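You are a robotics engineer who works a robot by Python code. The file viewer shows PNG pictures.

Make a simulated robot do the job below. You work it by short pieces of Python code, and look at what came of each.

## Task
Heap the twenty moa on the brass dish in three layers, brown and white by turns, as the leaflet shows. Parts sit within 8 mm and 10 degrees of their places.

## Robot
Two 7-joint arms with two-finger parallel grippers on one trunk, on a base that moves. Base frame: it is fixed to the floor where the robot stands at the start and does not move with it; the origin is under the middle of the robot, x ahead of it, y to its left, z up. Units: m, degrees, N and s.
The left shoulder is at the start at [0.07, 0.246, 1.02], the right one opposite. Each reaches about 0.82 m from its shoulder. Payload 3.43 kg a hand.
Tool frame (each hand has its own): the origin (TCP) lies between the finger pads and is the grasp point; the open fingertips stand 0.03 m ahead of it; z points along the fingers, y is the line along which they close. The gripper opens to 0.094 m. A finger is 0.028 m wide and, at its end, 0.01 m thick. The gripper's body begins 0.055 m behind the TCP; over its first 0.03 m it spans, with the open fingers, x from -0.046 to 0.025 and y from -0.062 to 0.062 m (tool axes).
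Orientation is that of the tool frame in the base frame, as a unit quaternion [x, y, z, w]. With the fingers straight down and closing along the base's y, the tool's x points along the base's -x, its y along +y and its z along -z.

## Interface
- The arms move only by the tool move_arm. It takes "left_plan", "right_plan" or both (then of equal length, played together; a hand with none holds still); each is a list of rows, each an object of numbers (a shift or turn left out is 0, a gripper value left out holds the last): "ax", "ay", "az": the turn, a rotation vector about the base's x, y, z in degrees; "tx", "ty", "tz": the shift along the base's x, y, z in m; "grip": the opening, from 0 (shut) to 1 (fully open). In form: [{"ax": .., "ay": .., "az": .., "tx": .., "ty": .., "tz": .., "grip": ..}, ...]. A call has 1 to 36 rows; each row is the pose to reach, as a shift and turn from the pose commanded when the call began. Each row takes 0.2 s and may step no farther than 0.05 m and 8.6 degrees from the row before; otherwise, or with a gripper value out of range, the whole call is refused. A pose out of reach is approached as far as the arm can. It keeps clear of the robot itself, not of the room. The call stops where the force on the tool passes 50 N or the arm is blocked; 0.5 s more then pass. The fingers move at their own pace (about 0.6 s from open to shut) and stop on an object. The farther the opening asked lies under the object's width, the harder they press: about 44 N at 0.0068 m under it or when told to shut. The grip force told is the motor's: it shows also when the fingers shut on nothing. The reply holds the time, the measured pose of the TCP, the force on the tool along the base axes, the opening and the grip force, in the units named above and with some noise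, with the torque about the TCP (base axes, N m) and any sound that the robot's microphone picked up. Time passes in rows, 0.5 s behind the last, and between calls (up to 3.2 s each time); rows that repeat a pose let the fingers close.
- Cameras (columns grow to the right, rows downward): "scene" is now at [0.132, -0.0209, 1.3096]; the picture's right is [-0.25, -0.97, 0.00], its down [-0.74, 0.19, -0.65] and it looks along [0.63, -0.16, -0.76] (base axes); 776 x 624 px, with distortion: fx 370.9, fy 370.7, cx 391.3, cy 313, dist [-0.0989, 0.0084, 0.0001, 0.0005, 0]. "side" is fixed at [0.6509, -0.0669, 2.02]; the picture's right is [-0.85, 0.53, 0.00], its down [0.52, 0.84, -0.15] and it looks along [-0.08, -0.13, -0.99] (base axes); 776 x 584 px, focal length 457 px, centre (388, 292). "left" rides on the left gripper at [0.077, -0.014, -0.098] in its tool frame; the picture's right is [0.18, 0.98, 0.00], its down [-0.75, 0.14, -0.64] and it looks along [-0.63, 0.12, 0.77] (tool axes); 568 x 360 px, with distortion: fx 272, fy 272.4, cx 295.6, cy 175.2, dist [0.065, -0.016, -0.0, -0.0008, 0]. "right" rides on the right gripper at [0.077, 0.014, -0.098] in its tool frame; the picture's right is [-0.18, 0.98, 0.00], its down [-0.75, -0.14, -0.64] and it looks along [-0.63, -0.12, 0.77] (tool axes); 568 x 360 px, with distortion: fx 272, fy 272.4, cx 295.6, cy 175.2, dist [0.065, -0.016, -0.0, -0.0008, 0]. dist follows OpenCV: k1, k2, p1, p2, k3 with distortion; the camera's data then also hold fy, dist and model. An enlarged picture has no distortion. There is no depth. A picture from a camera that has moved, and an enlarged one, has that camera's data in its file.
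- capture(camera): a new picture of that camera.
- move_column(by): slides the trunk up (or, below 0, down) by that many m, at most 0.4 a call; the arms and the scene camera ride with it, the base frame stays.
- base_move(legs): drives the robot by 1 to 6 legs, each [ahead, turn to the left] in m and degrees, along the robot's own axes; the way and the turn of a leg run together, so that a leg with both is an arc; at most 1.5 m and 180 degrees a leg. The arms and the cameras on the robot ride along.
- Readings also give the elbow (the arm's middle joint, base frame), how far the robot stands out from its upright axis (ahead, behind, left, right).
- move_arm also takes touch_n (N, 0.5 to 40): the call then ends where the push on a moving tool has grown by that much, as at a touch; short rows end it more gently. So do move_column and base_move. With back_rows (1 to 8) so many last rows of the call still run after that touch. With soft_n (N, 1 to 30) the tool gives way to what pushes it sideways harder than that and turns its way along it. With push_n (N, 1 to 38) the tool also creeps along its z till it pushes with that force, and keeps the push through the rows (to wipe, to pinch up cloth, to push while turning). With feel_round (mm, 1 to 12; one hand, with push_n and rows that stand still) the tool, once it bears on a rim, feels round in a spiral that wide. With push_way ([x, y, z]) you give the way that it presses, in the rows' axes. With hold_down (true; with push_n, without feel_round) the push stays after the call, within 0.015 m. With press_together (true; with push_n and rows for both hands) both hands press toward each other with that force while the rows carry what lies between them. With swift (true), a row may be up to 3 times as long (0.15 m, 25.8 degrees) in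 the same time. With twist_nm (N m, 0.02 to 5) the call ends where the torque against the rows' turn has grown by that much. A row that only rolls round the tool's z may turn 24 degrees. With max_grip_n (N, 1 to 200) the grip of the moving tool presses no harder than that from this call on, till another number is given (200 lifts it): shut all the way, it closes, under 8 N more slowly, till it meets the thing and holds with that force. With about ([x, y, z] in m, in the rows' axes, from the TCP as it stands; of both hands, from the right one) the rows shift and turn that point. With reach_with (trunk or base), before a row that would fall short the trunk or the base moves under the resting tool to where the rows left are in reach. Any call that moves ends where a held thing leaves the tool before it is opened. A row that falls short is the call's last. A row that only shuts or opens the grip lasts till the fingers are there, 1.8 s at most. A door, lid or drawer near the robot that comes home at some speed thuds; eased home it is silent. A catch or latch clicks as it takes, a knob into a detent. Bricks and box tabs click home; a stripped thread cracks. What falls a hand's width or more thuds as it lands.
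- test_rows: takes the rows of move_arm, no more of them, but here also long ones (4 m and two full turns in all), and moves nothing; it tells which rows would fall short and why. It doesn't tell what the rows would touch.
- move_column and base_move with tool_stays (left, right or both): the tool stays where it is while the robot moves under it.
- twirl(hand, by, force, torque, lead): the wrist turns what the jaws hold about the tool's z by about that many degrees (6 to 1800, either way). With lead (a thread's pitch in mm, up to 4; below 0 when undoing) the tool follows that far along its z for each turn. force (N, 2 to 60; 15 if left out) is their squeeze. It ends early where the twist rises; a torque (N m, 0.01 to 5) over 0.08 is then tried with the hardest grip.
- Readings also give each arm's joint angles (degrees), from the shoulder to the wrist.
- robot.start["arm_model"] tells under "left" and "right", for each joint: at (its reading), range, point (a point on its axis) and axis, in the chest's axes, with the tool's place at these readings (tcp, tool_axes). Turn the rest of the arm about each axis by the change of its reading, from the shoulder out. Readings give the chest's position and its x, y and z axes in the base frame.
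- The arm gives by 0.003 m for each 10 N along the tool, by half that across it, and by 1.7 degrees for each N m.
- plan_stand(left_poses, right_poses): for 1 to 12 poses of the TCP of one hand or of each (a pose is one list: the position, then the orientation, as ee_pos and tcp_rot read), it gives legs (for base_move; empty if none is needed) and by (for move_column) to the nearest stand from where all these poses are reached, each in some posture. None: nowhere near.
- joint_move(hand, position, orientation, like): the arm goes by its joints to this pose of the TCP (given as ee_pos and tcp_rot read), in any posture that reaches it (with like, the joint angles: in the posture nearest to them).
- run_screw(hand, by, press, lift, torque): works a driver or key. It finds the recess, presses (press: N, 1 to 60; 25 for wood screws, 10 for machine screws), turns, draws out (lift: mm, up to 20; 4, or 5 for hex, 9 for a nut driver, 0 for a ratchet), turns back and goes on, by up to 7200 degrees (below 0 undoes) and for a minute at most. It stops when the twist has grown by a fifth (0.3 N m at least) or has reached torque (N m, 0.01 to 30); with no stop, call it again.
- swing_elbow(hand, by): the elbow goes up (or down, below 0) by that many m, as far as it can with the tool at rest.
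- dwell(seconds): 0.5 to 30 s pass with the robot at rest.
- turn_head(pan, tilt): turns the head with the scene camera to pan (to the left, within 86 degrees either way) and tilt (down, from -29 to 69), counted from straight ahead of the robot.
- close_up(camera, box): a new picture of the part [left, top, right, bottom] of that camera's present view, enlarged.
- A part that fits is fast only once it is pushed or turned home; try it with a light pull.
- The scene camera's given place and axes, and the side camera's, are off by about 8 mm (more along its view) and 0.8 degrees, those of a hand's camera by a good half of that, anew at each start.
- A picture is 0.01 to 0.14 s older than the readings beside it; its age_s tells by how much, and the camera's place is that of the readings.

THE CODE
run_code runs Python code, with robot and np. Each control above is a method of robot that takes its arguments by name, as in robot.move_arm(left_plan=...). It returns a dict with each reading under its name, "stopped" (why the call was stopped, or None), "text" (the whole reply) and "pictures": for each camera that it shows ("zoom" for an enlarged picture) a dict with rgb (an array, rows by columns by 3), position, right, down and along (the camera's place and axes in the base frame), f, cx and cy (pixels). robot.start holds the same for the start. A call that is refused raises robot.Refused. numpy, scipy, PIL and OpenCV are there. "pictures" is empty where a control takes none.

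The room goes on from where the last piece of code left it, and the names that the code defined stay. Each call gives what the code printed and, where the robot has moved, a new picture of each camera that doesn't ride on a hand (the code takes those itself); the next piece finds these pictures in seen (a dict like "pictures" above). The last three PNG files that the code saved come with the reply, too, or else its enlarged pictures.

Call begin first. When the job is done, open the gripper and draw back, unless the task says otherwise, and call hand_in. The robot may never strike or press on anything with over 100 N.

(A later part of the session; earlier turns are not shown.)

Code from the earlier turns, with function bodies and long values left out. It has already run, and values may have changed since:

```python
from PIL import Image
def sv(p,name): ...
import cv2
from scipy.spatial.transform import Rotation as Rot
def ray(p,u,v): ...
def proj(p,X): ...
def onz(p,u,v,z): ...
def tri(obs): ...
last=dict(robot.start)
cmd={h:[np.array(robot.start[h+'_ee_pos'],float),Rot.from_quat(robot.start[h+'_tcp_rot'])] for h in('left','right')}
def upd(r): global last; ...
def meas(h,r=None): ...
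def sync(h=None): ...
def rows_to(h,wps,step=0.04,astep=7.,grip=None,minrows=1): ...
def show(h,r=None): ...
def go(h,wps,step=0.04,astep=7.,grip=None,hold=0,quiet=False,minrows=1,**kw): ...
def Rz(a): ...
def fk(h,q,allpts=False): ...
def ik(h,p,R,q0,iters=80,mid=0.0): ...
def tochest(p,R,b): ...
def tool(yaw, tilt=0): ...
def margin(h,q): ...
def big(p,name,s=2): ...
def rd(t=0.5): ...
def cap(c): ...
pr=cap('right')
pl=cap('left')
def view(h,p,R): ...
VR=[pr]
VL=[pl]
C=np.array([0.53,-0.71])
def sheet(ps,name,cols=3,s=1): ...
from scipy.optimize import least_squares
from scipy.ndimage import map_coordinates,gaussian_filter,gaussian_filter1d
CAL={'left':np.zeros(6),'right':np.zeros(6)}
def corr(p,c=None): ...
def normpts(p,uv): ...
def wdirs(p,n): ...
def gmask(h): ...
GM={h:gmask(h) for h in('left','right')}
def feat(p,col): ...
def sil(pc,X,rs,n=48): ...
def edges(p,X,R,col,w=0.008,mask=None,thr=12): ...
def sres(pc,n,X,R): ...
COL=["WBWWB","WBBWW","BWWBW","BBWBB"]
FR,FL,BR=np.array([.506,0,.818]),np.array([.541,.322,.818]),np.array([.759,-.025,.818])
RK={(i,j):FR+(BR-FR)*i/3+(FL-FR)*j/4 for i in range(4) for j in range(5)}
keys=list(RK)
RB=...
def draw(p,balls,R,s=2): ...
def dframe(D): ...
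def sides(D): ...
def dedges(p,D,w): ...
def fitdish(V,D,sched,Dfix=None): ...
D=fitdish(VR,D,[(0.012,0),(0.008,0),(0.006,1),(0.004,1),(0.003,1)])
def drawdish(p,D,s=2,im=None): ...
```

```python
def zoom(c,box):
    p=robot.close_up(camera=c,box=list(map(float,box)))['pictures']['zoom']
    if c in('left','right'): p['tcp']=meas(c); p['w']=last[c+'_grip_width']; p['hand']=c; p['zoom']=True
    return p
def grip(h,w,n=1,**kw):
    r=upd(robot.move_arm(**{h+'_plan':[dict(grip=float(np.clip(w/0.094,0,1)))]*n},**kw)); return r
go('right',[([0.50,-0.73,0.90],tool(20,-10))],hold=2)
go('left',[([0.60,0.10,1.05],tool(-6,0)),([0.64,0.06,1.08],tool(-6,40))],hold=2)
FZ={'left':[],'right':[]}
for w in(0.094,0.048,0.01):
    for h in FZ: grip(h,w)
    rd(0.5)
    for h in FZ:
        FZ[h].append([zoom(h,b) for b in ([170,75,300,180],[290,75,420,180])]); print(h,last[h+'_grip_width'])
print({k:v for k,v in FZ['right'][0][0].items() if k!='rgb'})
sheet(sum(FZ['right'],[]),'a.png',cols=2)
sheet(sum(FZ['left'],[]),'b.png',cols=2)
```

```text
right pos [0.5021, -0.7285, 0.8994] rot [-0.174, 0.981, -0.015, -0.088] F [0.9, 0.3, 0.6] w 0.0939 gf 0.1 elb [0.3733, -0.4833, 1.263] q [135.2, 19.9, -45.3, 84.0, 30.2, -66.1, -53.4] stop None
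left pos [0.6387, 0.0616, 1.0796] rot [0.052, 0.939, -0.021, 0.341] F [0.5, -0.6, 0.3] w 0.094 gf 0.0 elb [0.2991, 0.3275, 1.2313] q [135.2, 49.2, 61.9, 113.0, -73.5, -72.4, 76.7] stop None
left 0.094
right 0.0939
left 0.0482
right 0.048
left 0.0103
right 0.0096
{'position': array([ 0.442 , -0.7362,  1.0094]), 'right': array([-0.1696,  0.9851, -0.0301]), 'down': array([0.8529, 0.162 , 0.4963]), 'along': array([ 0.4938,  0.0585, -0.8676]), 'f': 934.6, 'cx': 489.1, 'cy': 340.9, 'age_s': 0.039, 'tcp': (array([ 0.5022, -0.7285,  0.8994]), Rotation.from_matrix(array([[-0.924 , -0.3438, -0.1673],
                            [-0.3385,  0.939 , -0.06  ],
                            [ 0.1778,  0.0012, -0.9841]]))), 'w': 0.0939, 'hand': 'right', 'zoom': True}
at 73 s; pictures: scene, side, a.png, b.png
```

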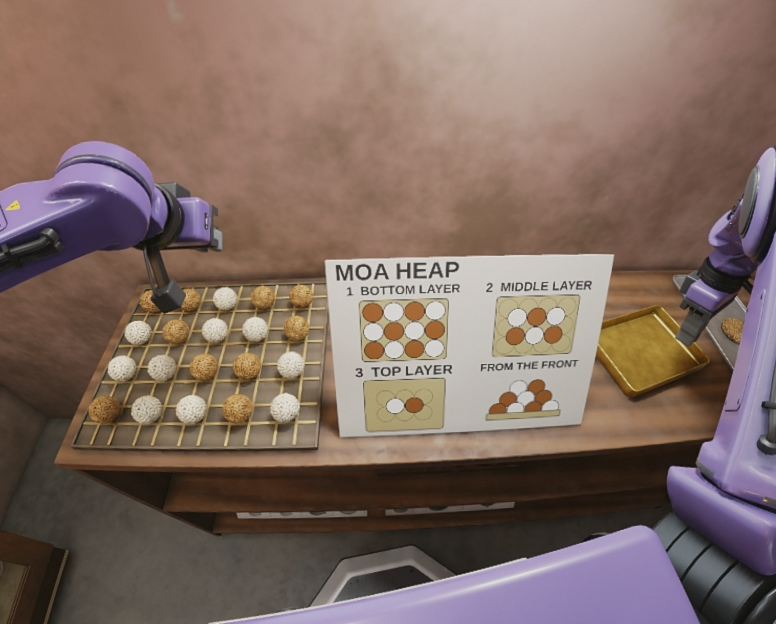

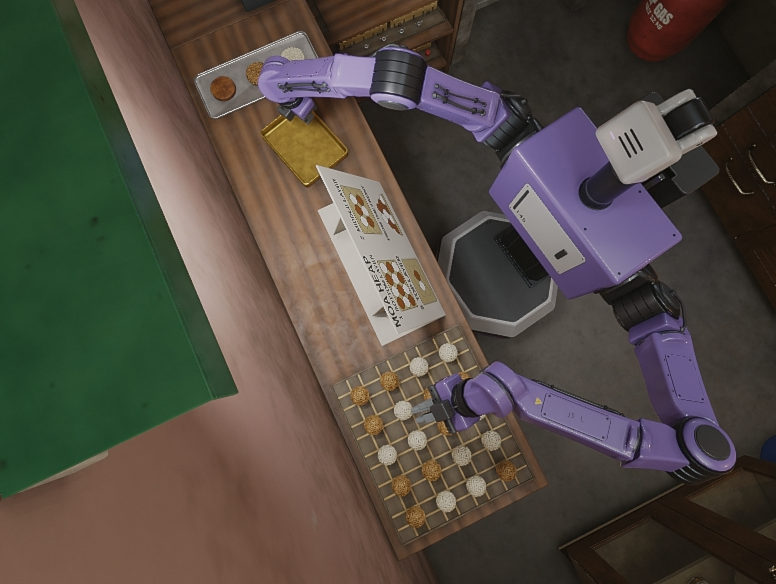

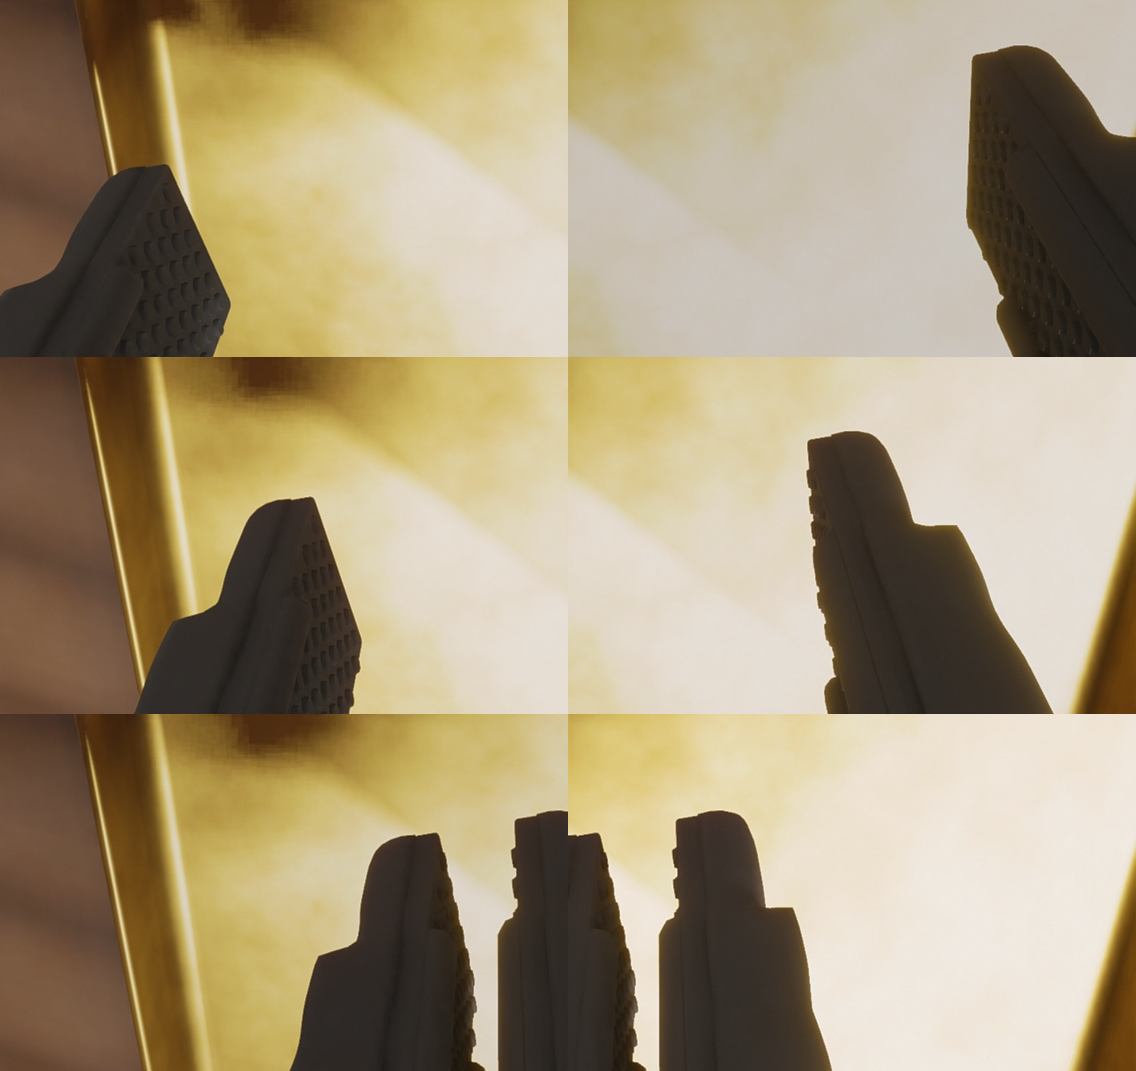

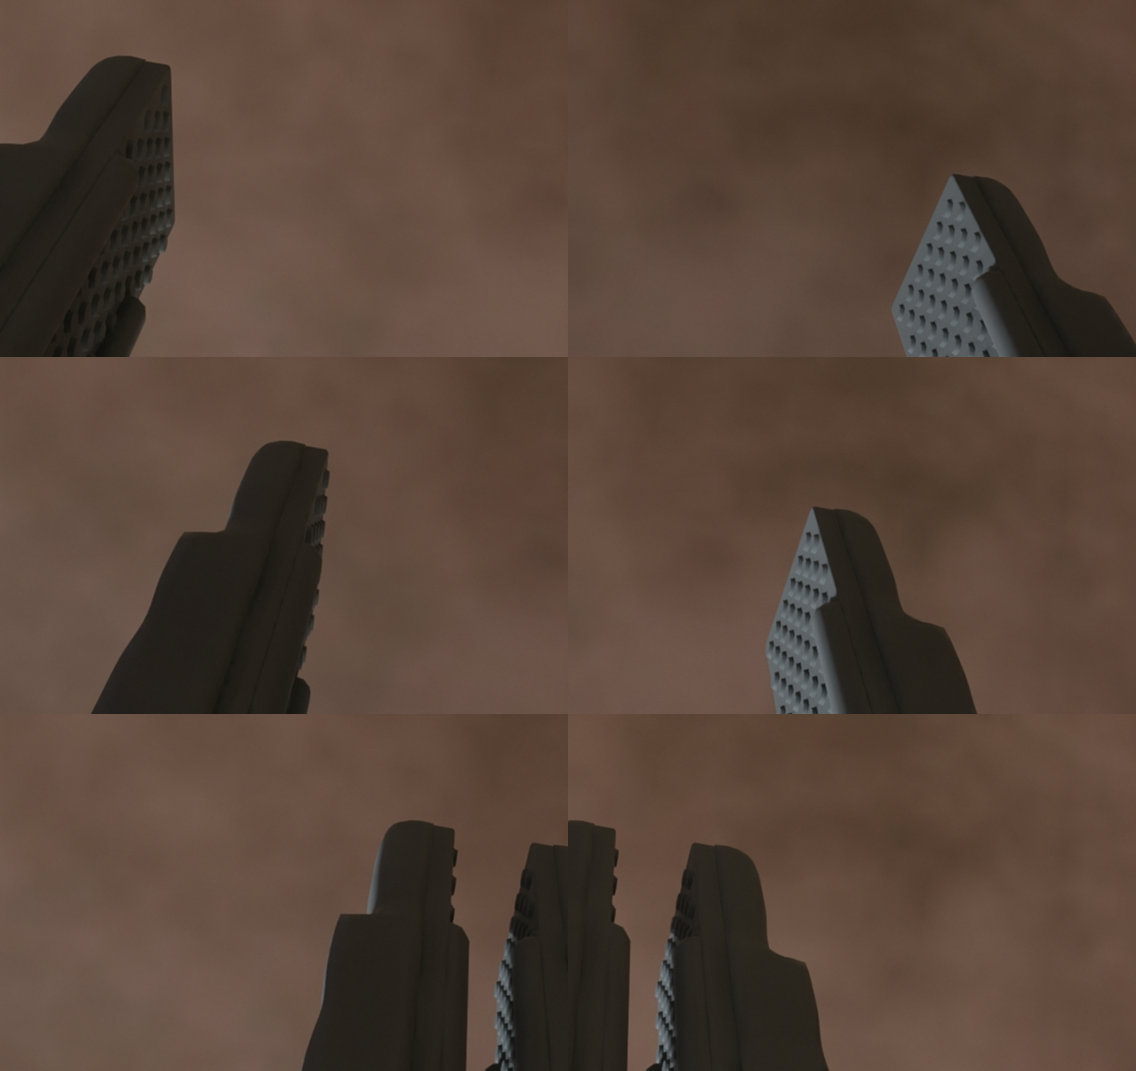

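```python
FO={'right':[(0,0,1,-1,167,164),(0,0,-1,-1,231,305),(0,1,1,1,404,54),(0,1,-1,1,399,220),(1,0,1,-1,314,140),(1,0,-1,-1,362,288),(1,1,1,1,240,82),(2,0,1,-1,439,119),(2,0,1,1,515,104)],
'left':[(0,0,1,-1,171,65),(0,0,-1,-1,175,222),(0,1,1,1,384,174),(0,1,-1,1,323,311),(1,0,1,-1,328,92),(1,1,1,1,245,150),(1,1,-1,1,198,294),(2,0,1,-1,454,115),(2,0,1,1,532,129)]}
print(FZ['right'][0][0]['rgb'].shape)
def fres(h,c,g):
    out=[]
    for wi,bi,sx,sy,u,v in FO[h]:
        p=FZ[h][wi][bi]; P,R=p['tcp']
        out.append(proj(corr(p,c),P+R.apply([sx*g[0],sy*(p['w']/2+g[1]),g[2]]))[0]-[u,v])
    return np.concatenate(out)
s=least_squares(lambda x:np.r_[fres('left',x[:6],x[12:]),fres('right',x[6:12],x[12:]),x[:3]/0.004,x[3:6]/0.008,x[6:9]/0.004,x[9:12]/0.008,(x[14]-0.03)/0.001],np.r_[np.zeros(12),0.014,0,0.03],x_scale=0.001)
print(s.fun.round(1)); x=s.x
print(x[:3]*1000,np.degrees(x[3:6]),x[6:9]*1000,np.degrees(x[9:12]),x[12:])
g0=x[12:]
# joint
obsL=[]
for vi,p in enumerate(VL):
    for ki,k in enumerate(keys):
        e=edges(p,RK[k],RB,COL[k[0]][k[1]],0.004)
        if len(e)>=16: obsL.append((vi,ki,normpts(p,e)))
obR=[dedges(p,D,0.003) for p in VR]; nsR=[normpts(p,o[:,1:]) for p,o in zip(VR,obR)]
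def dres(V,ob,ns,c,D):
    res=[];sd_=sides(D)
    for p,o,n in zip(V,ob,ns):
        pc=corr(p,c); d=wdirs(pc,n)
        for si,(m,nn,t,hl) in enumerate(sd_):
            dd=d[o[:,0]==si]
            if len(dd)==0: continue
            cc=np.cross(dd,t); cc/=np.linalg.norm(cc,axis=1)[:,None]; res.append(cc@(m-pc['position']))
    return np.concatenate(res)
def f(x):
    pcs=[corr(p,x[:6]) for p in VL]; X=x[22:].reshape(-1,3)
    a=np.concatenate([sres(pcs[vi],n,X[ki],x[21]) for vi,ki,n in obsL])*1000*0.3
    b=dres(VR,obR,nsR,x[6:12],x[15:21]*[1,1,100,1,1,1])*1000*0.6
    return np.r_[a,b,fres('left',x[:6],x[12:15]),fres('right',x[6:12],x[12:15]),x[:3]/0.004,x[3:6]/0.008,x[6:9]/0.004,x[9:12]/0.008,(x[14]-0.03)/0.001,(X[:,2]-X[:,2].mean())/0.001]
s=least_squares(f,np.r_[x,D/[1,1,100,1,1,1],RB,np.concatenate([RK[k] for k in keys])],x_scale=0.001,loss='soft_l1',max_nfev=20); x=s.x
print(x[:3]*1000,np.degrees(x[3:6]),x[6:9]*1000,np.degrees(x[9:12]),x[12:15]);print(x[15:22]);print(x[22:].reshape(-1,3))
print(fres('left',x[:6],x[12:15]).round(1),fres('right',x[6:12],x[12:15]).round(1), np.median(abs(dres(VR,obR,nsR,x[6:12],x[15:21]*[1,1,100,1,1,1]))))
```

```text
(357, 568, 3)
[ 2.4  0.2 -0.4  2.5  2.3  3.4 -0.5  0.   5.4  2.3  4.4  2.7  0.9 -2.2 -7.4 -4.5 -7.3 -4.3  0.2  0.2  0.5  1.1  0.4  0.2 -0.6 -0.4 -1.1 -0.5  0.2 -1.4  0.7
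  0.4 -0.5 -0.7  0.2  1.1 -0.4  0.2 -0.6 -0.6  4.2 -0.2  0.1  0.6  0.9  0.6 -0.1 -0.2  0.1]
[-1.6841  0.8045 -2.2127] [-0.2825  1.9143 -0.0834] [0.2286 2.5418 3.5507] [ 0.2927 -0.0561 -0.1134] [0.0138 0.0009 0.0301]
[ 4.1109  3.5103 -2.4004] [ 0.3536 -0.0897 -0.1108] [0.2791 2.3839 2.7345] [-0.1314 -0.0794 -0.0511] [0.0138 0.0007 0.0285]
[ 0.5345 -0.709   0.0888  0.0767  0.102   0.8121  0.024 ]
[[ 0.5093  0.0016  0.815 ]
 [ 0.5182  0.0835  0.8155]
 [ 0.5275  0.1647  0.8146]
 [ 0.5369  0.246   0.8145]
 [ 0.5459  0.3265  0.8152]
 [ 0.5933 -0.0082  0.8156]
 [ 0.6018  0.0739  0.8156]
 [ 0.6114  0.1548  0.8147]
 [ 0.6207  0.2361  0.8149]
 [ 0.6302  0.3173  0.8144]
 [ 0.676  -0.0169  0.8162]
 [ 0.6865  0.0639  0.8156]
 [ 0.6966  0.1456  0.8146]
 [ 0.7043  0.2256  0.8151]
 [ 0.7141  0.3076  0.8145]
 [ 0.7601 -0.0267  0.816 ]
 [ 0.7707  0.0535  0.8149]
 [ 0.78    0.1352  0.815 ]
 [ 0.7887  0.2156  0.8151]
 [ 0.7982  0.2964  0.8147]]
[ -1.2   0.9  -0.1   2.9   2.4   0.1   2.2   0.    0.4   1.5   0.5  -0.3   0.5  -2.5 -11.9  -6.  -13.5  -6.7] [ 0.1  0.4  0.9  0.9  0.4 -0.1 -0.8 -0.8 -0.7 -0.4  0.9 -1.8 -0.1  0.4  0.3 -0.9 -1.1  1.3] 0.0005655968405701265
at 73 s; pictures: none, as the robot has not moved
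```

```python
def camtool(p):
    P,R=p['tcp']; M=np.array([p['right'],p['down'],p['along']]).T
    return R.inv().apply(p['position']-P), R.inv()*Rot.from_matrix(M)
for h in FZ:
    for a in FZ[h]:
        for p in a:
            t,R=camtool(p); print(h,t,np.degrees(R.as_rotvec()),p['tcp'][0],p['position'],p['cx'],p['cy'],p['f'],p['age_s'])
for h,V in(('left',VL),('right',VR)):
    for p in V:
        t,R=camtool(p); print(h,t,np.degrees(R.as_rotvec()))
```

```text
left [ 0.0775 -0.0164 -0.0968] [-33.2602 -27.6777  75.9437] [0.6389 0.0617 1.0797] [0.5163 0.0589 1.1042] 489.1 340.9 934.6 0.048
left [ 0.0775 -0.0164 -0.0968] [-33.2602 -27.6777  75.9437] [0.6389 0.0617 1.0797] [0.5163 0.0589 1.1042] 82.2 340.9 934.6 0.048
left [ 0.0775 -0.0164 -0.0968] [-33.2567 -27.6733  75.9535] [0.6391 0.0616 1.0796] [0.5165 0.0588 1.1041] 489.1 340.9 934.6 0.05
left [ 0.0775 -0.0164 -0.0968] [-33.2567 -27.6733  75.9535] [0.6391 0.0616 1.0796] [0.5165 0.0588 1.1041] 82.2 340.9 934.6 0.05
left [ 0.0774 -0.0144 -0.098 ] [-33.2577 -27.6642  75.9611] [0.6398 0.0594 1.0785] [0.5167 0.0587 1.104 ] 489.1 340.9 934.6 0.018
left [ 0.0774 -0.0144 -0.098 ] [-33.2577 -27.6642  75.9611] [0.6398 0.0594 1.0785] [0.5167 0.0587 1.104 ] 82.2 340.9 934.6 0.018
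right [ 0.0778  0.0136 -0.0977] [-28.9919 -34.7457  95.9778] [ 0.5022 -0.7285  0.8994] [ 0.442  -0.7362  1.0094] 489.1 340.9 934.6 0.039
right [ 0.0778  0.0136 -0.0977] [-28.9919 -34.7457  95.9778] [ 0.5022 -0.7285  0.8994] [ 0.442  -0.7362  1.0094] 82.2 340.9 934.6 0.039
right [ 0.0778  0.0135 -0.0978] [-28.9924 -34.7285  95.986 ] [ 0.5023 -0.7285  0.8991] [ 0.4421 -0.7363  1.0092] 489.1 340.9 934.6 0.04
right [ 0.0778  0.0135 -0.0978] [-28.9924 -34.7285  95.986 ] [ 0.5023 -0.7285  0.8991] [ 0.4421 -0.7363  1.0092] 82.2 340.9 934.6 0.04
right [ 0.0778  0.0135 -0.0977] [-28.9936 -34.7282  95.9886] [ 0.5025 -0.7286  0.899 ] [ 0.4423 -0.7364  1.009 ] 489.1 340.9 934.6 0.042
right [ 0.0778  0.0135 -0.0977] [-28.9936 -34.7282  95.9886] [ 0.5025 -0.7286  0.899 ] [ 0.4423 -0.7364  1.009 ] 82.2 340.9 934.6 0.042
left [ 0.0787 -0.0154 -0.097 ] [-33.3625 -27.5982  75.9826]
left [ 0.0783 -0.0137 -0.098 ] [-33.393  -27.5646  76.0072]
left [ 0.0773 -0.0151 -0.0968] [-33.3234 -27.5862  75.9079]
left [ 0.0787 -0.0135 -0.0964] [-33.2686 -27.5341  75.9394]
left [ 0.078  -0.0161 -0.0968] [-33.3079 -27.4799  75.8698]
left [ 0.0773 -0.0135 -0.0964] [-33.2697 -27.6158  75.9185]
left [ 0.0781 -0.0145 -0.0963] [-33.31   -27.639   75.9389]
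left [ 0.0779 -0.0137 -0.0971] [-33.1577 -27.4781  76.0096]
left [ 0.0772 -0.0148 -0.0964] [-33.2376 -27.7234  75.8541]
right [ 0.0747  0.0122 -0.0969] [-28.9643 -34.7251  95.9031]
right [ 0.077   0.0135 -0.0989] [-29.0283 -34.6575  96.0322]
right [ 0.0768  0.0137 -0.0972] [-28.84   -35.1152  96.0768]
right [ 0.0783  0.0134 -0.0972] [-29.0159 -34.812   96.1048]
right [ 0.0773  0.0127 -0.0966] [-28.8148 -34.9789  96.0504]
right [ 0.0793  0.0138 -0.0976] [-28.9765 -34.8853  96.2256]
right [ 0.0774  0.013  -0.0997] [-29.0623 -34.8508  96.054 ]
right [ 0.0767  0.014  -0.097 ] [-29.0408 -34.9745  96.0842]
right [ 0.0775  0.0144 -0.0965] [-28.9286 -35.0591  95.9124]
at 73 s; pictures: none, as the robot has not moved
```

```python
MT={'left':(np.array([0.0773,-0.0143,-0.0976]),Rot.concatenate([camtool(p)[1] for p in VL]).mean()),'right':(np.array([0.0773,0.0138,-0.0976]),Rot.concatenate([camtool(p)[1] for p in VR]).mean())}
def tcp_of(p):
    t,Rc=MT[p['hand']]; R=Rot.from_matrix(np.array([p['right'],p['down'],p['along']]).T)*Rc.inv()
    return np.array(p['position'])-R.apply(t),R
for p in VL+VR+[q for h in FZ for a in FZ[h] for q in a]:
    p['tcp_read']=p['tcp']; p['tcp']=tcp_of(p)
def cap(c):
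    p=robot.capture(camera=c)['pictures'][c]
    if c in('left','right'): p['hand']=c; p['tcp']=tcp_of(p); p['w']=last[c+'_grip_width']
    return p
def zoom(c,box):
    p=robot.close_up(camera=c,box=list(map(float,box)))['pictures']['zoom']; p['zoom']=True
    if c in('left','right'): p['hand']=c; p['tcp']=tcp_of(p); p['w']=last[c+'_grip_width']
    return p
s=least_squares(lambda x:np.r_[fres('left',x[:6],x[12:]),fres('right',x[6:12],x[12:]),x[:3]/0.004,x[3:6]/0.008,x[6:9]/0.004,x[9:12]/0.008,(x[14]-0.03)/0.001],np.r_[np.zeros(12),0.014,0,0.03],x_scale=0.001)
print(s.fun.round(1)); x=s.x
print(x[:3]*1000,np.degrees(x[3:6]),x[6:9]*1000,np.degrees(x[9:12]),x[12:])
s=least_squares(f,np.r_[x,D/[1,1,100,1,1,1],RB,np.concatenate([RK[k] for k in keys])],x_scale=0.001,loss='soft_l1',max_nfev=20); x=s.x
print(x[:3]*1000,np.degrees(x[3:6]),x[6:9]*1000,np.degrees(x[9:12]),x[12:15]);print(x[15:22]);print(x[22:].reshape(-1,3))
print(fres('left',x[:6],x[12:15]).round(1),fres('right',x[6:12],x[12:15]).round(1), np.median(abs(dres(VR,obR,nsR,x[6:12],x[15:21]*[1,1,100,1,1,1]))))
CAL['left']=x[:6].copy();CAL['right']=x[6:12].copy();D=x[15:21]*[1,1,100,1,1,1];RB=x[21]
for ki,k in enumerate(keys): RK[k]=x[22+3*ki:25+3*ki].copy()
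```

```text
[-0.3 -0.6  0.1  1.3  0.6  1.   0.1  0.5  0.2  0.5 -0.2  0.1 -0.7 -2.5  0.1 -0.1  0.1 -0.2  0.4  0.2  0.9  1.4  0.7  0.3 -0.7 -0.1 -1.3 -0.6  0.1 -1.3  0.5
  0.3 -0.5 -1.1 -0.1  0.9  0.5  0.5 -0.5  0.8 -0.2 -0.8 -0.1  0.4  0.8  0.4  0.4 -0.3  0.1]
[ 2.0918  1.8736 -1.9386] [ 0.3517 -0.0946 -0.3585] [-0.421   1.7251  3.1473] [ 0.1728  0.1875 -0.1223] [0.0139 0.0009 0.0301]
[ 1.2819  2.8193 -2.3798] [ 0.289   0.1705 -0.0378] [0.2135 2.092  1.8279] [-0.1883 -0.0525 -0.1124] [0.0138 0.0008 0.028 ]
[ 0.5344 -0.7089  0.0895  0.077   0.1024  0.812   0.024 ]
[[ 0.5093  0.0003  0.8145]
 [ 0.5182  0.082   0.8149]
 [ 0.5275  0.1634  0.8139]
 [ 0.5366  0.2447  0.8143]
 [ 0.5457  0.3254  0.8149]
 [ 0.5934 -0.0095  0.8149]
 [ 0.602   0.0726  0.8148]
 [ 0.6114  0.1535  0.8142]
 [ 0.6206  0.2349  0.8147]
 [ 0.6298  0.3161  0.8145]
 [ 0.6764 -0.0182  0.8154]
 [ 0.6867  0.0627  0.8149]
 [ 0.6967  0.1444  0.8142]
 [ 0.7044  0.2245  0.8148]
 [ 0.7138  0.3066  0.8145]
 [ 0.7606 -0.0277  0.8153]
 [ 0.7707  0.0523  0.8145]
 [ 0.7802  0.1342  0.8146]
 [ 0.7888  0.2145  0.8147]
 [ 0.798   0.2956  0.8147]]
[-2.9  0.3 -2.1  3.1  1.5 -0.3  1.  -0.3 -0.7  0.9 -0.  -0.7 -0.5 -2.7  0.3 -0.  -0.6 -0.6] [ 0.5  0.4  1.5  0.7  0.8  0.  -0.4 -0.7 -1.2 -0.5  0.7 -1.9 -0.3  0.3 -0.2 -1.1 -1.3  1.1] 0.0005853432451547237
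at 73 s; pictures: none, as the robot has not moved
```

```python
def tcpnow(h):
    return cap(h)['tcp']
def csync(h):
    cmd[h]=list(tcpnow(h))
grip('right',0.03); 
go('right',[([0.5344,-0.709,0.87],tool(54))],hold=2); print(tcpnow('right')[0])
go('right',[([0.5344,-0.709,0.84],tool(54))],hold=2); print(tcpnow('right')[0])
r=go('right',[([0.5344,-0.709,0.812],tool(54))],step=0.001,touch_n=2.5); print(r['text'])
r=rd(1.0); P,R=tcpnow('right'); print('touch',P,R.as_matrix()[:,2],r['right_ft_force'],r['right_ee_pos'])
csync('right')
go('right',[([0.5344,-0.709,0.90],tool(54))],grip=1)
ZR=[]
for p_,R_ in [([0.56,-0.70,0.94],tool(9,-20)),([0.50,-0.765,0.96],tool(54,-10)),([0.53,-0.77,0.97],tool(95,-10)),([0.50,-0.68,0.96],tool(-25,-15))]:
    go('right',[(p_,R_)],hold=2,quiet=True); rd(0.5); ZR.append(zoom('right',[140,0,460,202]))
sheet([drawdish(p,D,s=1.5) for p in ZR],'a.png',cols=2)
```

```text
right pos [0.537, -0.7077, 0.8703] rot [-0.457, 0.889, -0.002, -0.003] F [0.0, -0.3, 0.4] w 0.0296 gf 0.0 elb [0.3502, -0.5164, 1.2642] q [140.2, 28.4, -35.6, 85.3, 20.0, -55.4, -85.2] stop None
[ 0.5361 -0.709   0.8703]
right pos [0.5355, -0.7085, 0.8394] rot [-0.456, 0.89, -0.002, -0.003] F [0.5, -0.1, -0.2] w 0.0296 gf 0.0 elb [0.3557, -0.5241, 1.2493] q [136.6, 30.5, -33.7, 84.7, 19.1, -51.6, -86.5] stop None
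[ 0.5343 -0.7092  0.8395]
!! right stopped stopped in row 28 (right hand): the force on the tool changed by as much as was asked; the commanded pose now lies on the row's line, as far along as the tool got err [0.0013 0.0005 0.002 ]
right pos [0.5357, -0.7085, 0.814] rot [-0.456, 0.89, -0.002, -0.003] F [-0.5, 0.6, 0.5] w 0.0296 gf 0.0 elb [0.3646, -0.5317, 1.2281] q [133.0, 32.3, -31.5, 83.5, 18.4, -48.8, -87.3] stop stopped in row 28 (right hand): the force on the tool changed by as much as was asked; the commanded pose now lies on the row's line, as far along as the tool got
time_s: 82.8
left_ee_pos: [0.6397, 0.0596, 1.0784]
left_tcp_rot: [0.051, 0.938, -0.021, 0.341]
left_ft_force: [-0.1, 0.5, -0.2]
left_moment: [-0.01, 0.03, -0.04]
left_grip_width: 0.0103
left_gripper_force: 0.0
left_joint angles: [135.1, 49.2, 61.9, 112.9, -73.5, -72.3, 76.7]
left_elbow: [0.2956, 0.3271, 1.2281]
right_ee_pos: [0.5357, -0.7085, 0.814]
right_tcp_rot: [-0.456, 0.89, -0.002, -0.003]
right_ft_force: [-0.5, 0.6, 0.5]
right_moment: [0.02, 0.03, -0.02]
right_grip_width: 0.0296
right_gripper_force: 0.0
right_joint angles: [133.0, 32.3, -31.5, 83.5, 18.4, -48.8, -87.3]
right_elbow: [0.3646, -0.5317, 1.2281]
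right joints allow a turn about the tool's z of: [280.0, -140.0]
trunk travel left (down, up): [-0.67, 0.17]
robot x, y, heading: [0.0893, -0.129, 1.9]
stands out: [0.589, 0.272, 0.524, 0.672]
chest position: [0.0878, -0.1275, 1.0912]
chest axes: [[0.9993, 0.0385, 0.0], [-0.0385, 0.9993, -0.0001], [0.0, 0.0001, 1.0]]
head pan, tilt: [-10.1, 49.9]
stopped in row 28 (right hand): the force on the tool changed by as much as was asked; the commanded pose now lies on the row's line, as far along as the tool got
touch [ 0.5358 -0.7085  0.8149] [-0.0029 -0.0043 -1.    ] [-0.3, 0.3, 0.1] [0.5358, -0.7086, 0.814]
right pos [0.5344, -0.7061, 0.9] rot [-0.452, 0.892, 0.0, 0.0] F [0.5, 0.6, 1.1] w 0.0934 gf 0.1 elb [0.3346, -0.5153, 1.2807] q [145.0, 27.3, -36.9, 86.4, 19.1, -58.7, -82.7] stop None
at 98 s; pictures: scene, side, a.png
```

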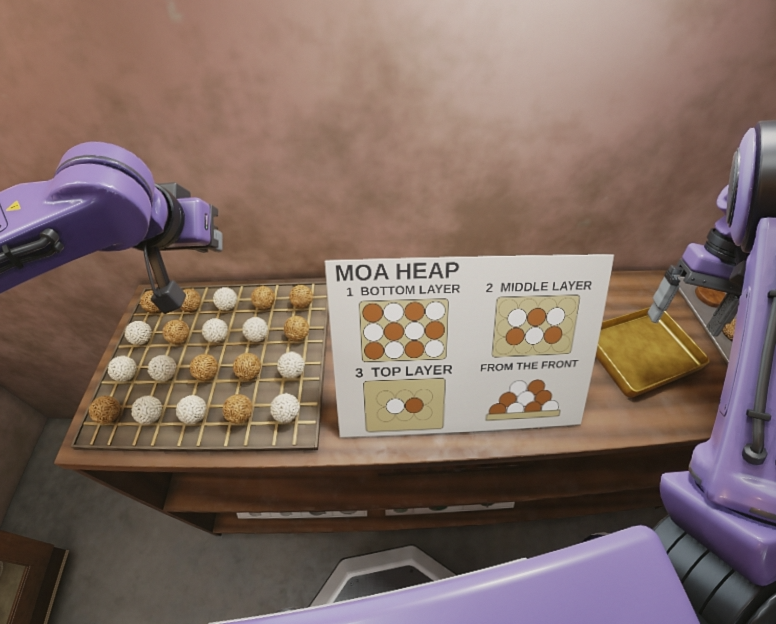

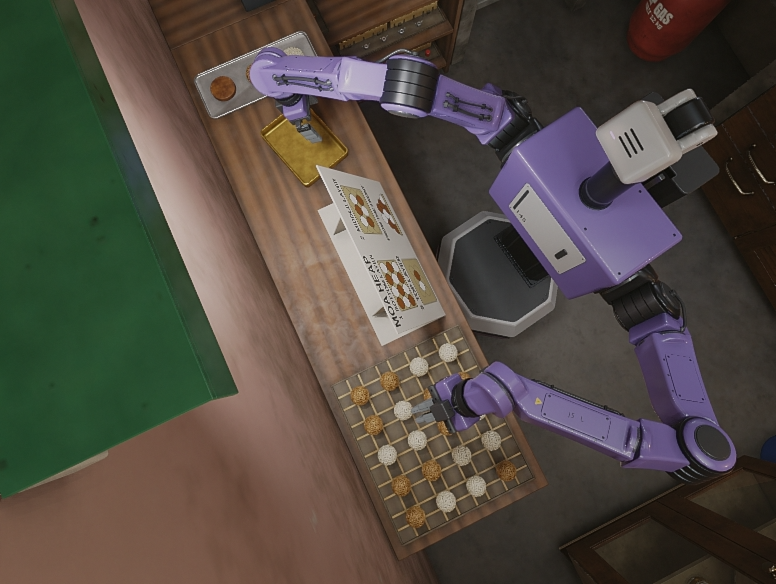

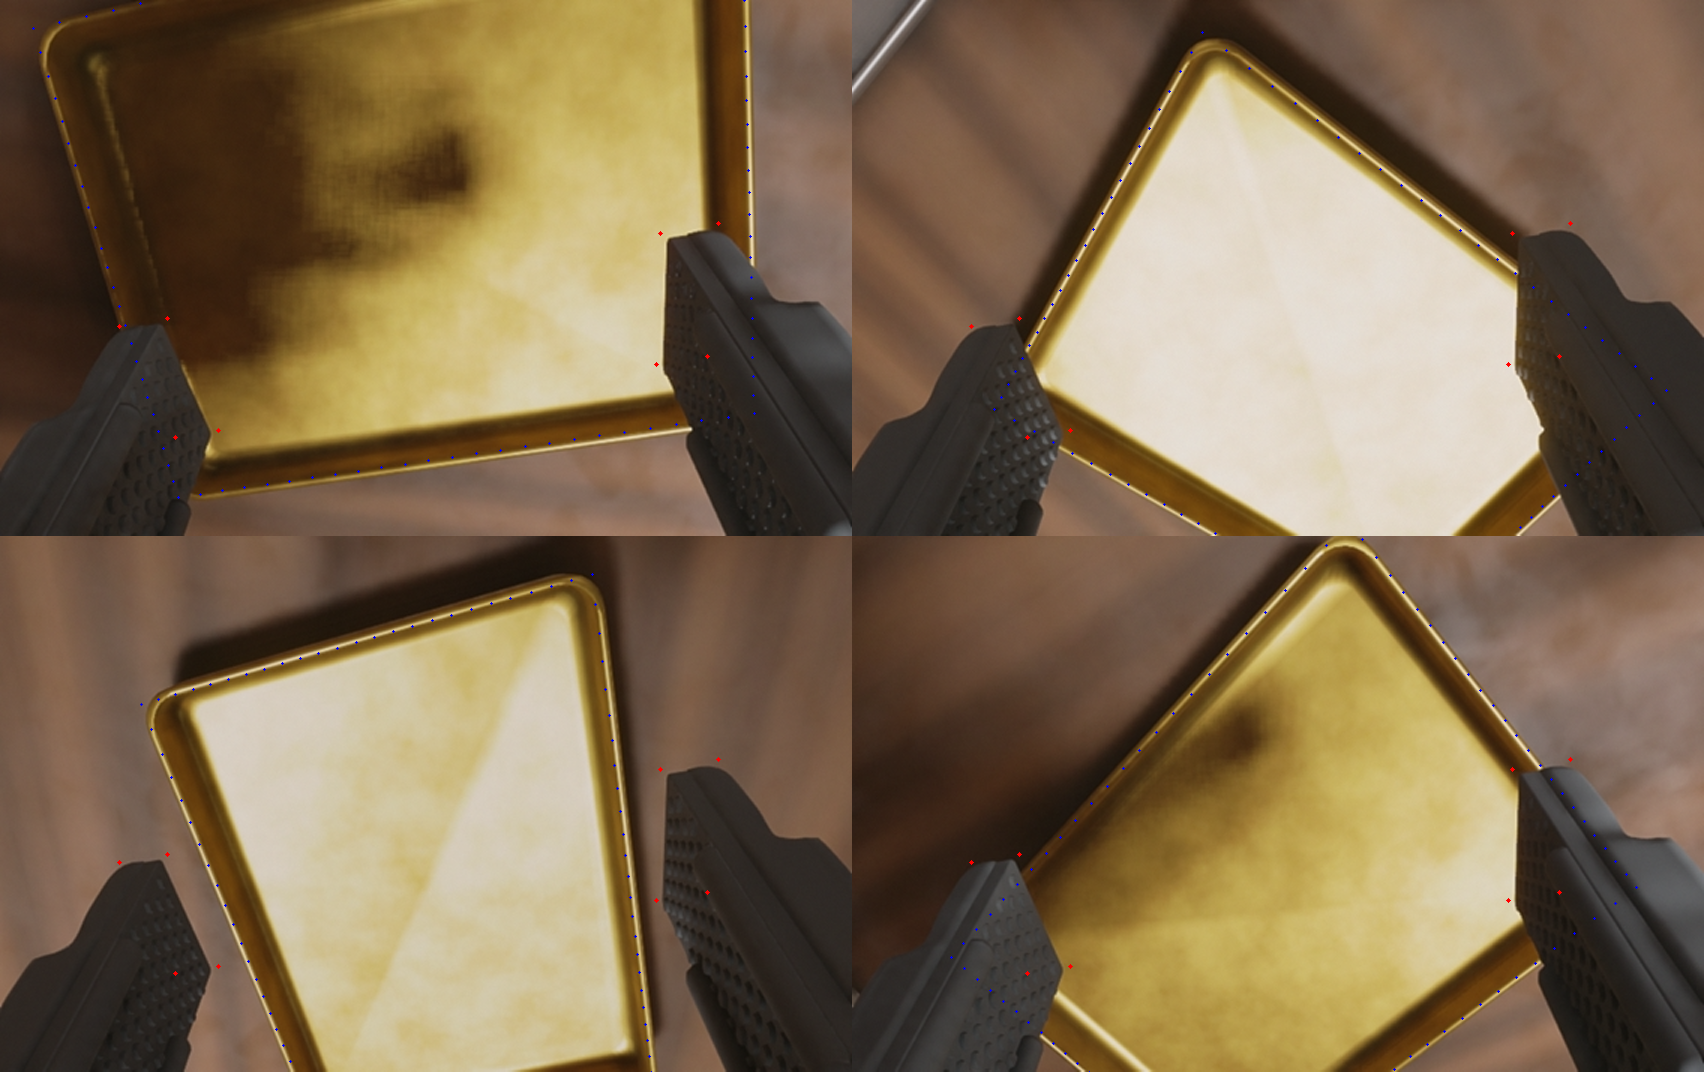

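```python
grip('right',0.03)
go('right',[([0.5344,-0.709,0.88],tool(54)),([0.5344,-0.709,0.83],tool(54))],hold=2,quiet=True)
for z in(0.820,0.817,0.8155,0.814,0.813,0.812):
    go('right',[([0.5344,-0.709,z],tool(54))],step=0.003,hold=1,quiet=True); r=rd(0.8); print(z,tcpnow('right')[0],r['right_ee_pos'],r['right_ft_force'])
    if r['right_ft_force'][2]>5: break
go('right',[([0.5344,-0.709,0.90],tool(54))],grip=1,quiet=True)
def zmask(p):
    # gripper mask for a zoom picture, from the plain one
    H,W=p['rgb'].shape[:2]; u,v=np.meshgrid(np.arange(W),np.arange(H))
    x=(u-p['cx'])/p['f'];y=(v-p['cy'])/p['f'];r2=x*x+y*y;k=1+0.065*r2-0.016*r2*r2
    return cv2.remap(GM[p['hand']],(x*k*272+295.6).astype(np.float32),(y*k*272.4+175.2).astype(np.float32),cv2.INTER_NEAREST)
# rectified top views at the plane z, to compare the rim between views
def ortho(p,z,c=None,half=(0.1,0.125),res=0.0005,yaw=None):
    eb,el=dframe(D); c=D[:2] if c is None else c
    a=np.arange(half[0],-half[0],-res);b=np.arange(half[1],-half[1],-res)
    P=np.array([c[0],c[1],z])+a[:,None,None]*eb+b[None,:,None]*el
    uv=proj(corr(p),P.reshape(-1,3)).reshape(len(a),len(b),2).astype(np.float32)
    return cv2.remap(p['rgb'],uv[...,0],uv[...,1],cv2.INTER_CUBIC)
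ims=[]
for p in ZR:
    im=ortho(p,0.809,res=0.0004).copy()
    for hd,hw in[(0.075,0.100)]:
        for t in np.arange(-0.1,0.1,0.01):
            for a,b in[(hd,t),(-hd,t),(t*0.75,hw),(t*0.75,-hw)]: cv2.circle(im,(int(round((0.125-b)/0.0004)),int(round((0.1-a)/0.0004))),1,(0,0,255),-1)
    ims.append(im)
sheet(ims,'a.png',cols=2)
```

```text
0.82 [ 0.5352 -0.7085  0.8188] [0.5351, -0.7088, 0.8184] [0.3, 0.2, 0.1]
0.817 [ 0.5346 -0.709   0.8161] [0.5355, -0.7089, 0.8165] [1.0, 0.4, -0.2]
0.8155 [ 0.5346 -0.7096  0.8149] [0.5357, -0.7096, 0.8143] [-0.8, -0.2, 0.0]
0.814 [ 0.5333 -0.7084  0.8127] [0.5347, -0.7099, 0.8137] [1.0, 0.1, 3.1]
0.813 [ 0.5332 -0.7084  0.8127] [0.5347, -0.7099, 0.8137] [-0.2, -0.3, 5.0]
0.812 [ 0.5332 -0.7084  0.8127] [0.5347, -0.7099, 0.8137] [-0.8, -0.7, 6.6]
at 112 s; pictures: scene, side, a.png
```

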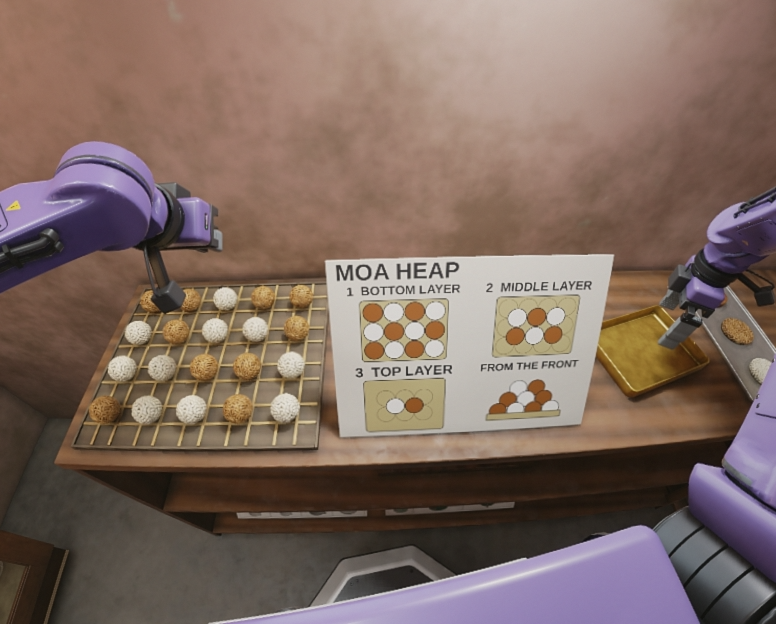

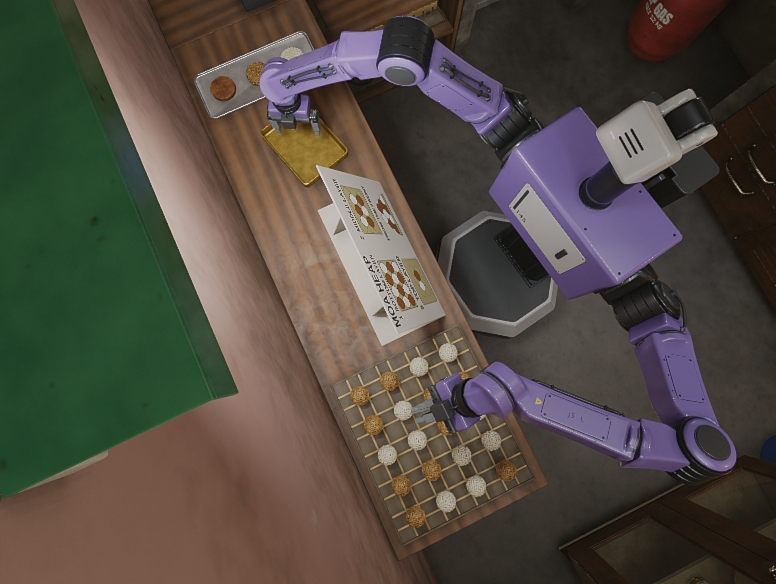

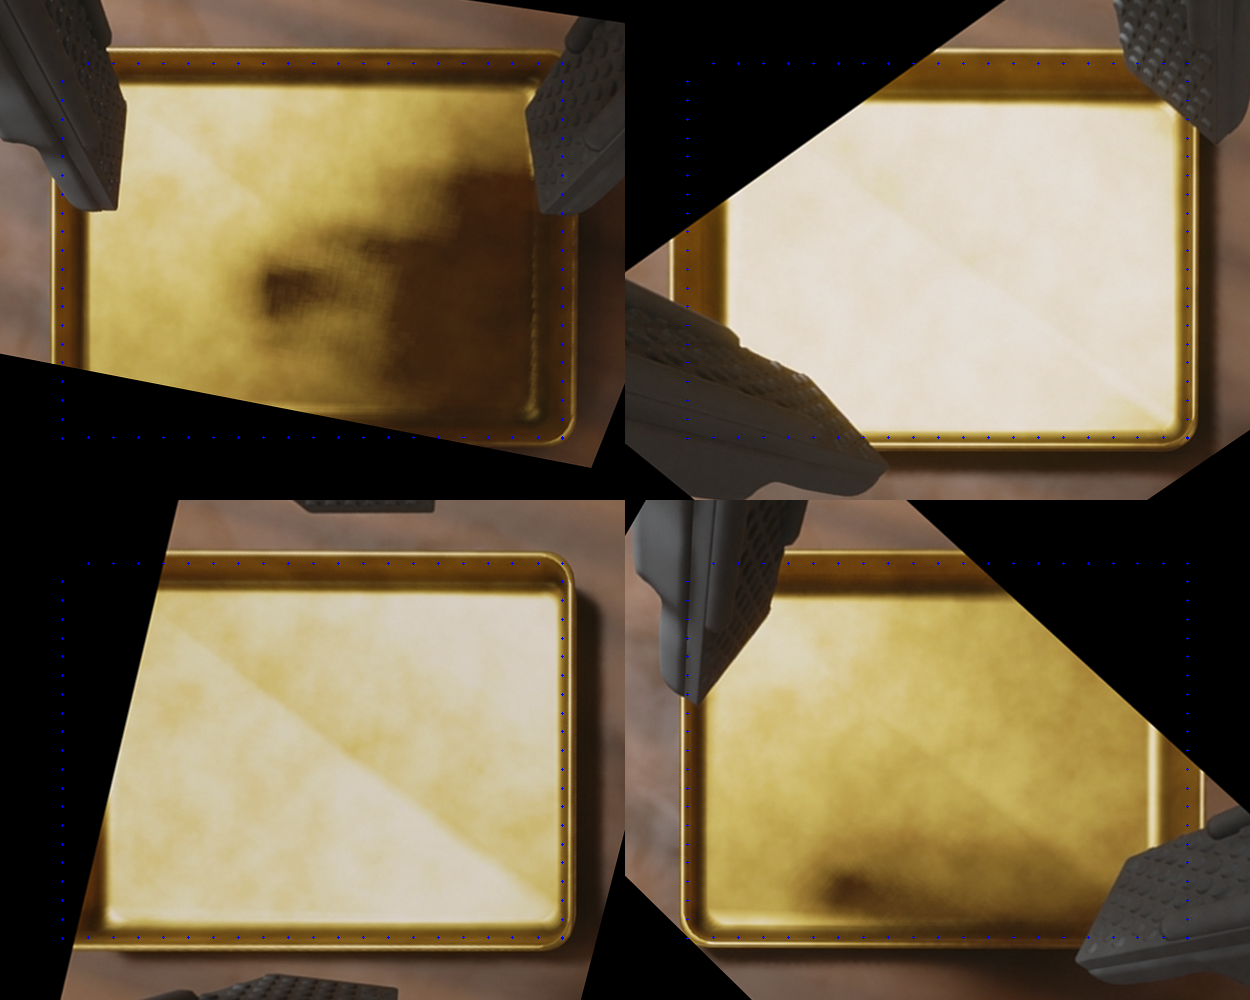

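```python
eb,el=dframe(D); Dc=np.array([D[0],D[1],0])
def touchz(h,xy,R,z0,z1,tn=2.5):
    go(h,[([xy[0],xy[1],z0],R)],hold=2,quiet=True)
    r=go(h,[([xy[0],xy[1],z1],R)],step=0.001,touch_n=tn,quiet=True)
    st=r['stopped']; r=rd(0.6); P,Rr=tcpnow(h); print('touch',bool(st),P,r[h+'_ee_pos'],r[h+'_ft_force']); csync(h)
    return P
grip('right',0.02)
p1=Dc-eb*0.077
go('right',[([p1[0],p1[1],0.88],tool(9))],quiet=True)
touchz('right',p1,tool(9),0.852,0.822)
go('right',[([p1[0],p1[1],0.87],tool(9))],quiet=True)
p2=Dc-eb*0.115
go('right',[([p2[0],p2[1],0.87],tool(9))],quiet=True)
touchz('right',p2,tool(9),0.832,0.802)
go('right',[([p2[0],p2[1],0.90],tool(9))],quiet=True)
```

```text
!! right stopped stopped in row 14 (right hand): the force on the tool changed by as much as was asked; the commanded pose now lies on the row's line, as far along as the tool got err [0.0005 0.0001 0.0178]
touch True [ 0.4582 -0.7205  0.8392] [0.4588, -0.7208, 0.8398] [-0.3, 0.1, 0.2]
!! right stopped stopped in row 26 (right hand): the force on the tool changed by as much as was asked; the commanded pose now lies on the row's line, as far along as the tool got err [-0.0008 -0.0003  0.007 ]
touch True [ 0.422  -0.7279  0.8099] [0.4218, -0.728, 0.8095] [-0.7, 0.3, 0.7]
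at 130 s; pictures: scene, side
```

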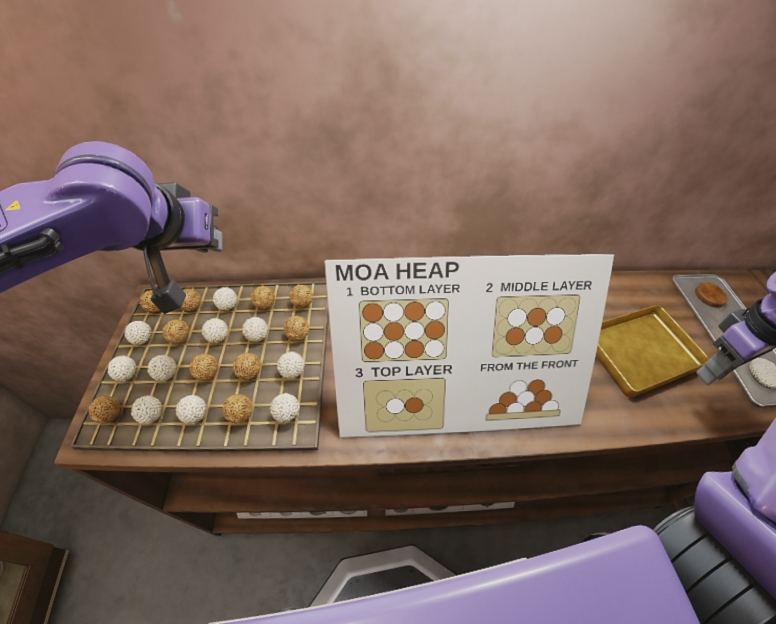

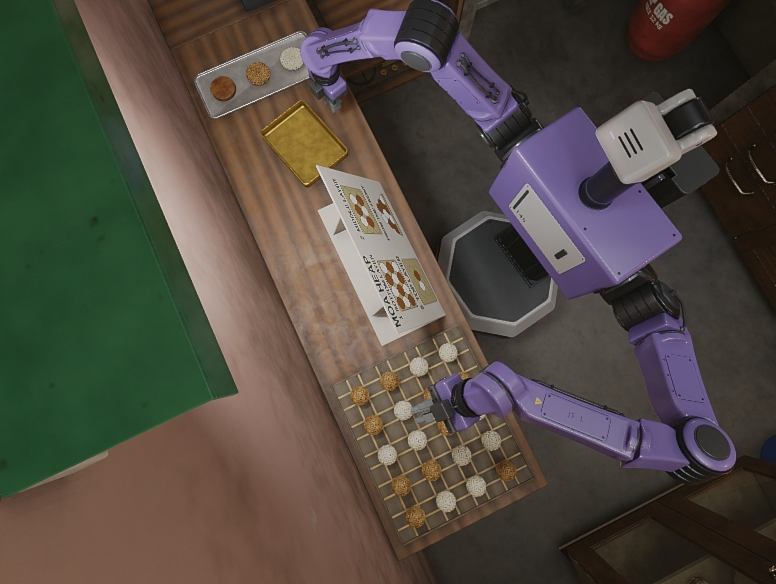

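```python
def dedges(p,D,w,margin=0.03):
    pc=corr(p); im=p['rgb'].astype(float); F=gaussian_filter((im[...,1]-im[...,2])/(im[...,0]+20)*200,0.5); out=[]
    mask=zmask(p) if p.get('zoom') and 'hand' in p else (GM[p['hand']] if 'hand' in p else np.ones(F.shape,np.uint8)); H,W=F.shape
    for si,(m,n,t,hl) in enumerate(sides(D)):
        if (pc['position']-m)@n>-margin: continue
        for s in np.linspace(-hl+0.016,hl-0.016,30):
            rs=np.arange(-w-0.001,w+0.001,0.0002); L=proj(pc,m+s*t+rs[:,None]*n)
            if L[:,0].min()<1 or L[:,1].min()<1 or L[:,0].max()>W-2 or L[:,1].max()>H-2: continue
            if mask[L[:,1].round().astype(int),L[:,0].round().astype(int)].min()==0: continue
            v=map_coordinates(F,[L[:,1],L[:,0]],order=1)
            k=5; cs=np.r_[0,np.cumsum(v)]; i=np.arange(k,len(v)-k+1)
            g=((cs[i]-cs[i-k])-(cs[i+k]-cs[i]))/k; j=g.argmax()
            if g[j]<6 or j==0 or j==len(g)-1: continue
            out.append((si,*((L[i[j]-1]+L[i[j]])/2)))
    return np.array(out).reshape(-1,3)
# more sharp views, the rim highlight as feature
grip('right',0.094)
for p_,R_ in [([0.47,-0.72,1.0],tool(9,-10)),([0.58,-0.70,1.0],tool(9,-30)),([0.55,-0.78,1.0],tool(110,-15)),([0.60,-0.76,0.98],tool(140,-10)),([0.53,-0.71,1.02],tool(54,-25))]:
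    t=robot.test_rows(right_plan=rows_to('right',[(p_,R_)])[0]); 
    if 'short' in t['text'] and 'no row' not in t['text'].lower(): print(t['text'])
    go('right',[(p_,R_)],hold=2,quiet=True); rd(0.5); ZR.append(zoom('right',[140,0,460,202]))
sheet([ortho(p,0.812,res=0.0006) for p in ZR],'a.png',cols=3)
```

```text
at 144 s; pictures: scene, side, a.png
```

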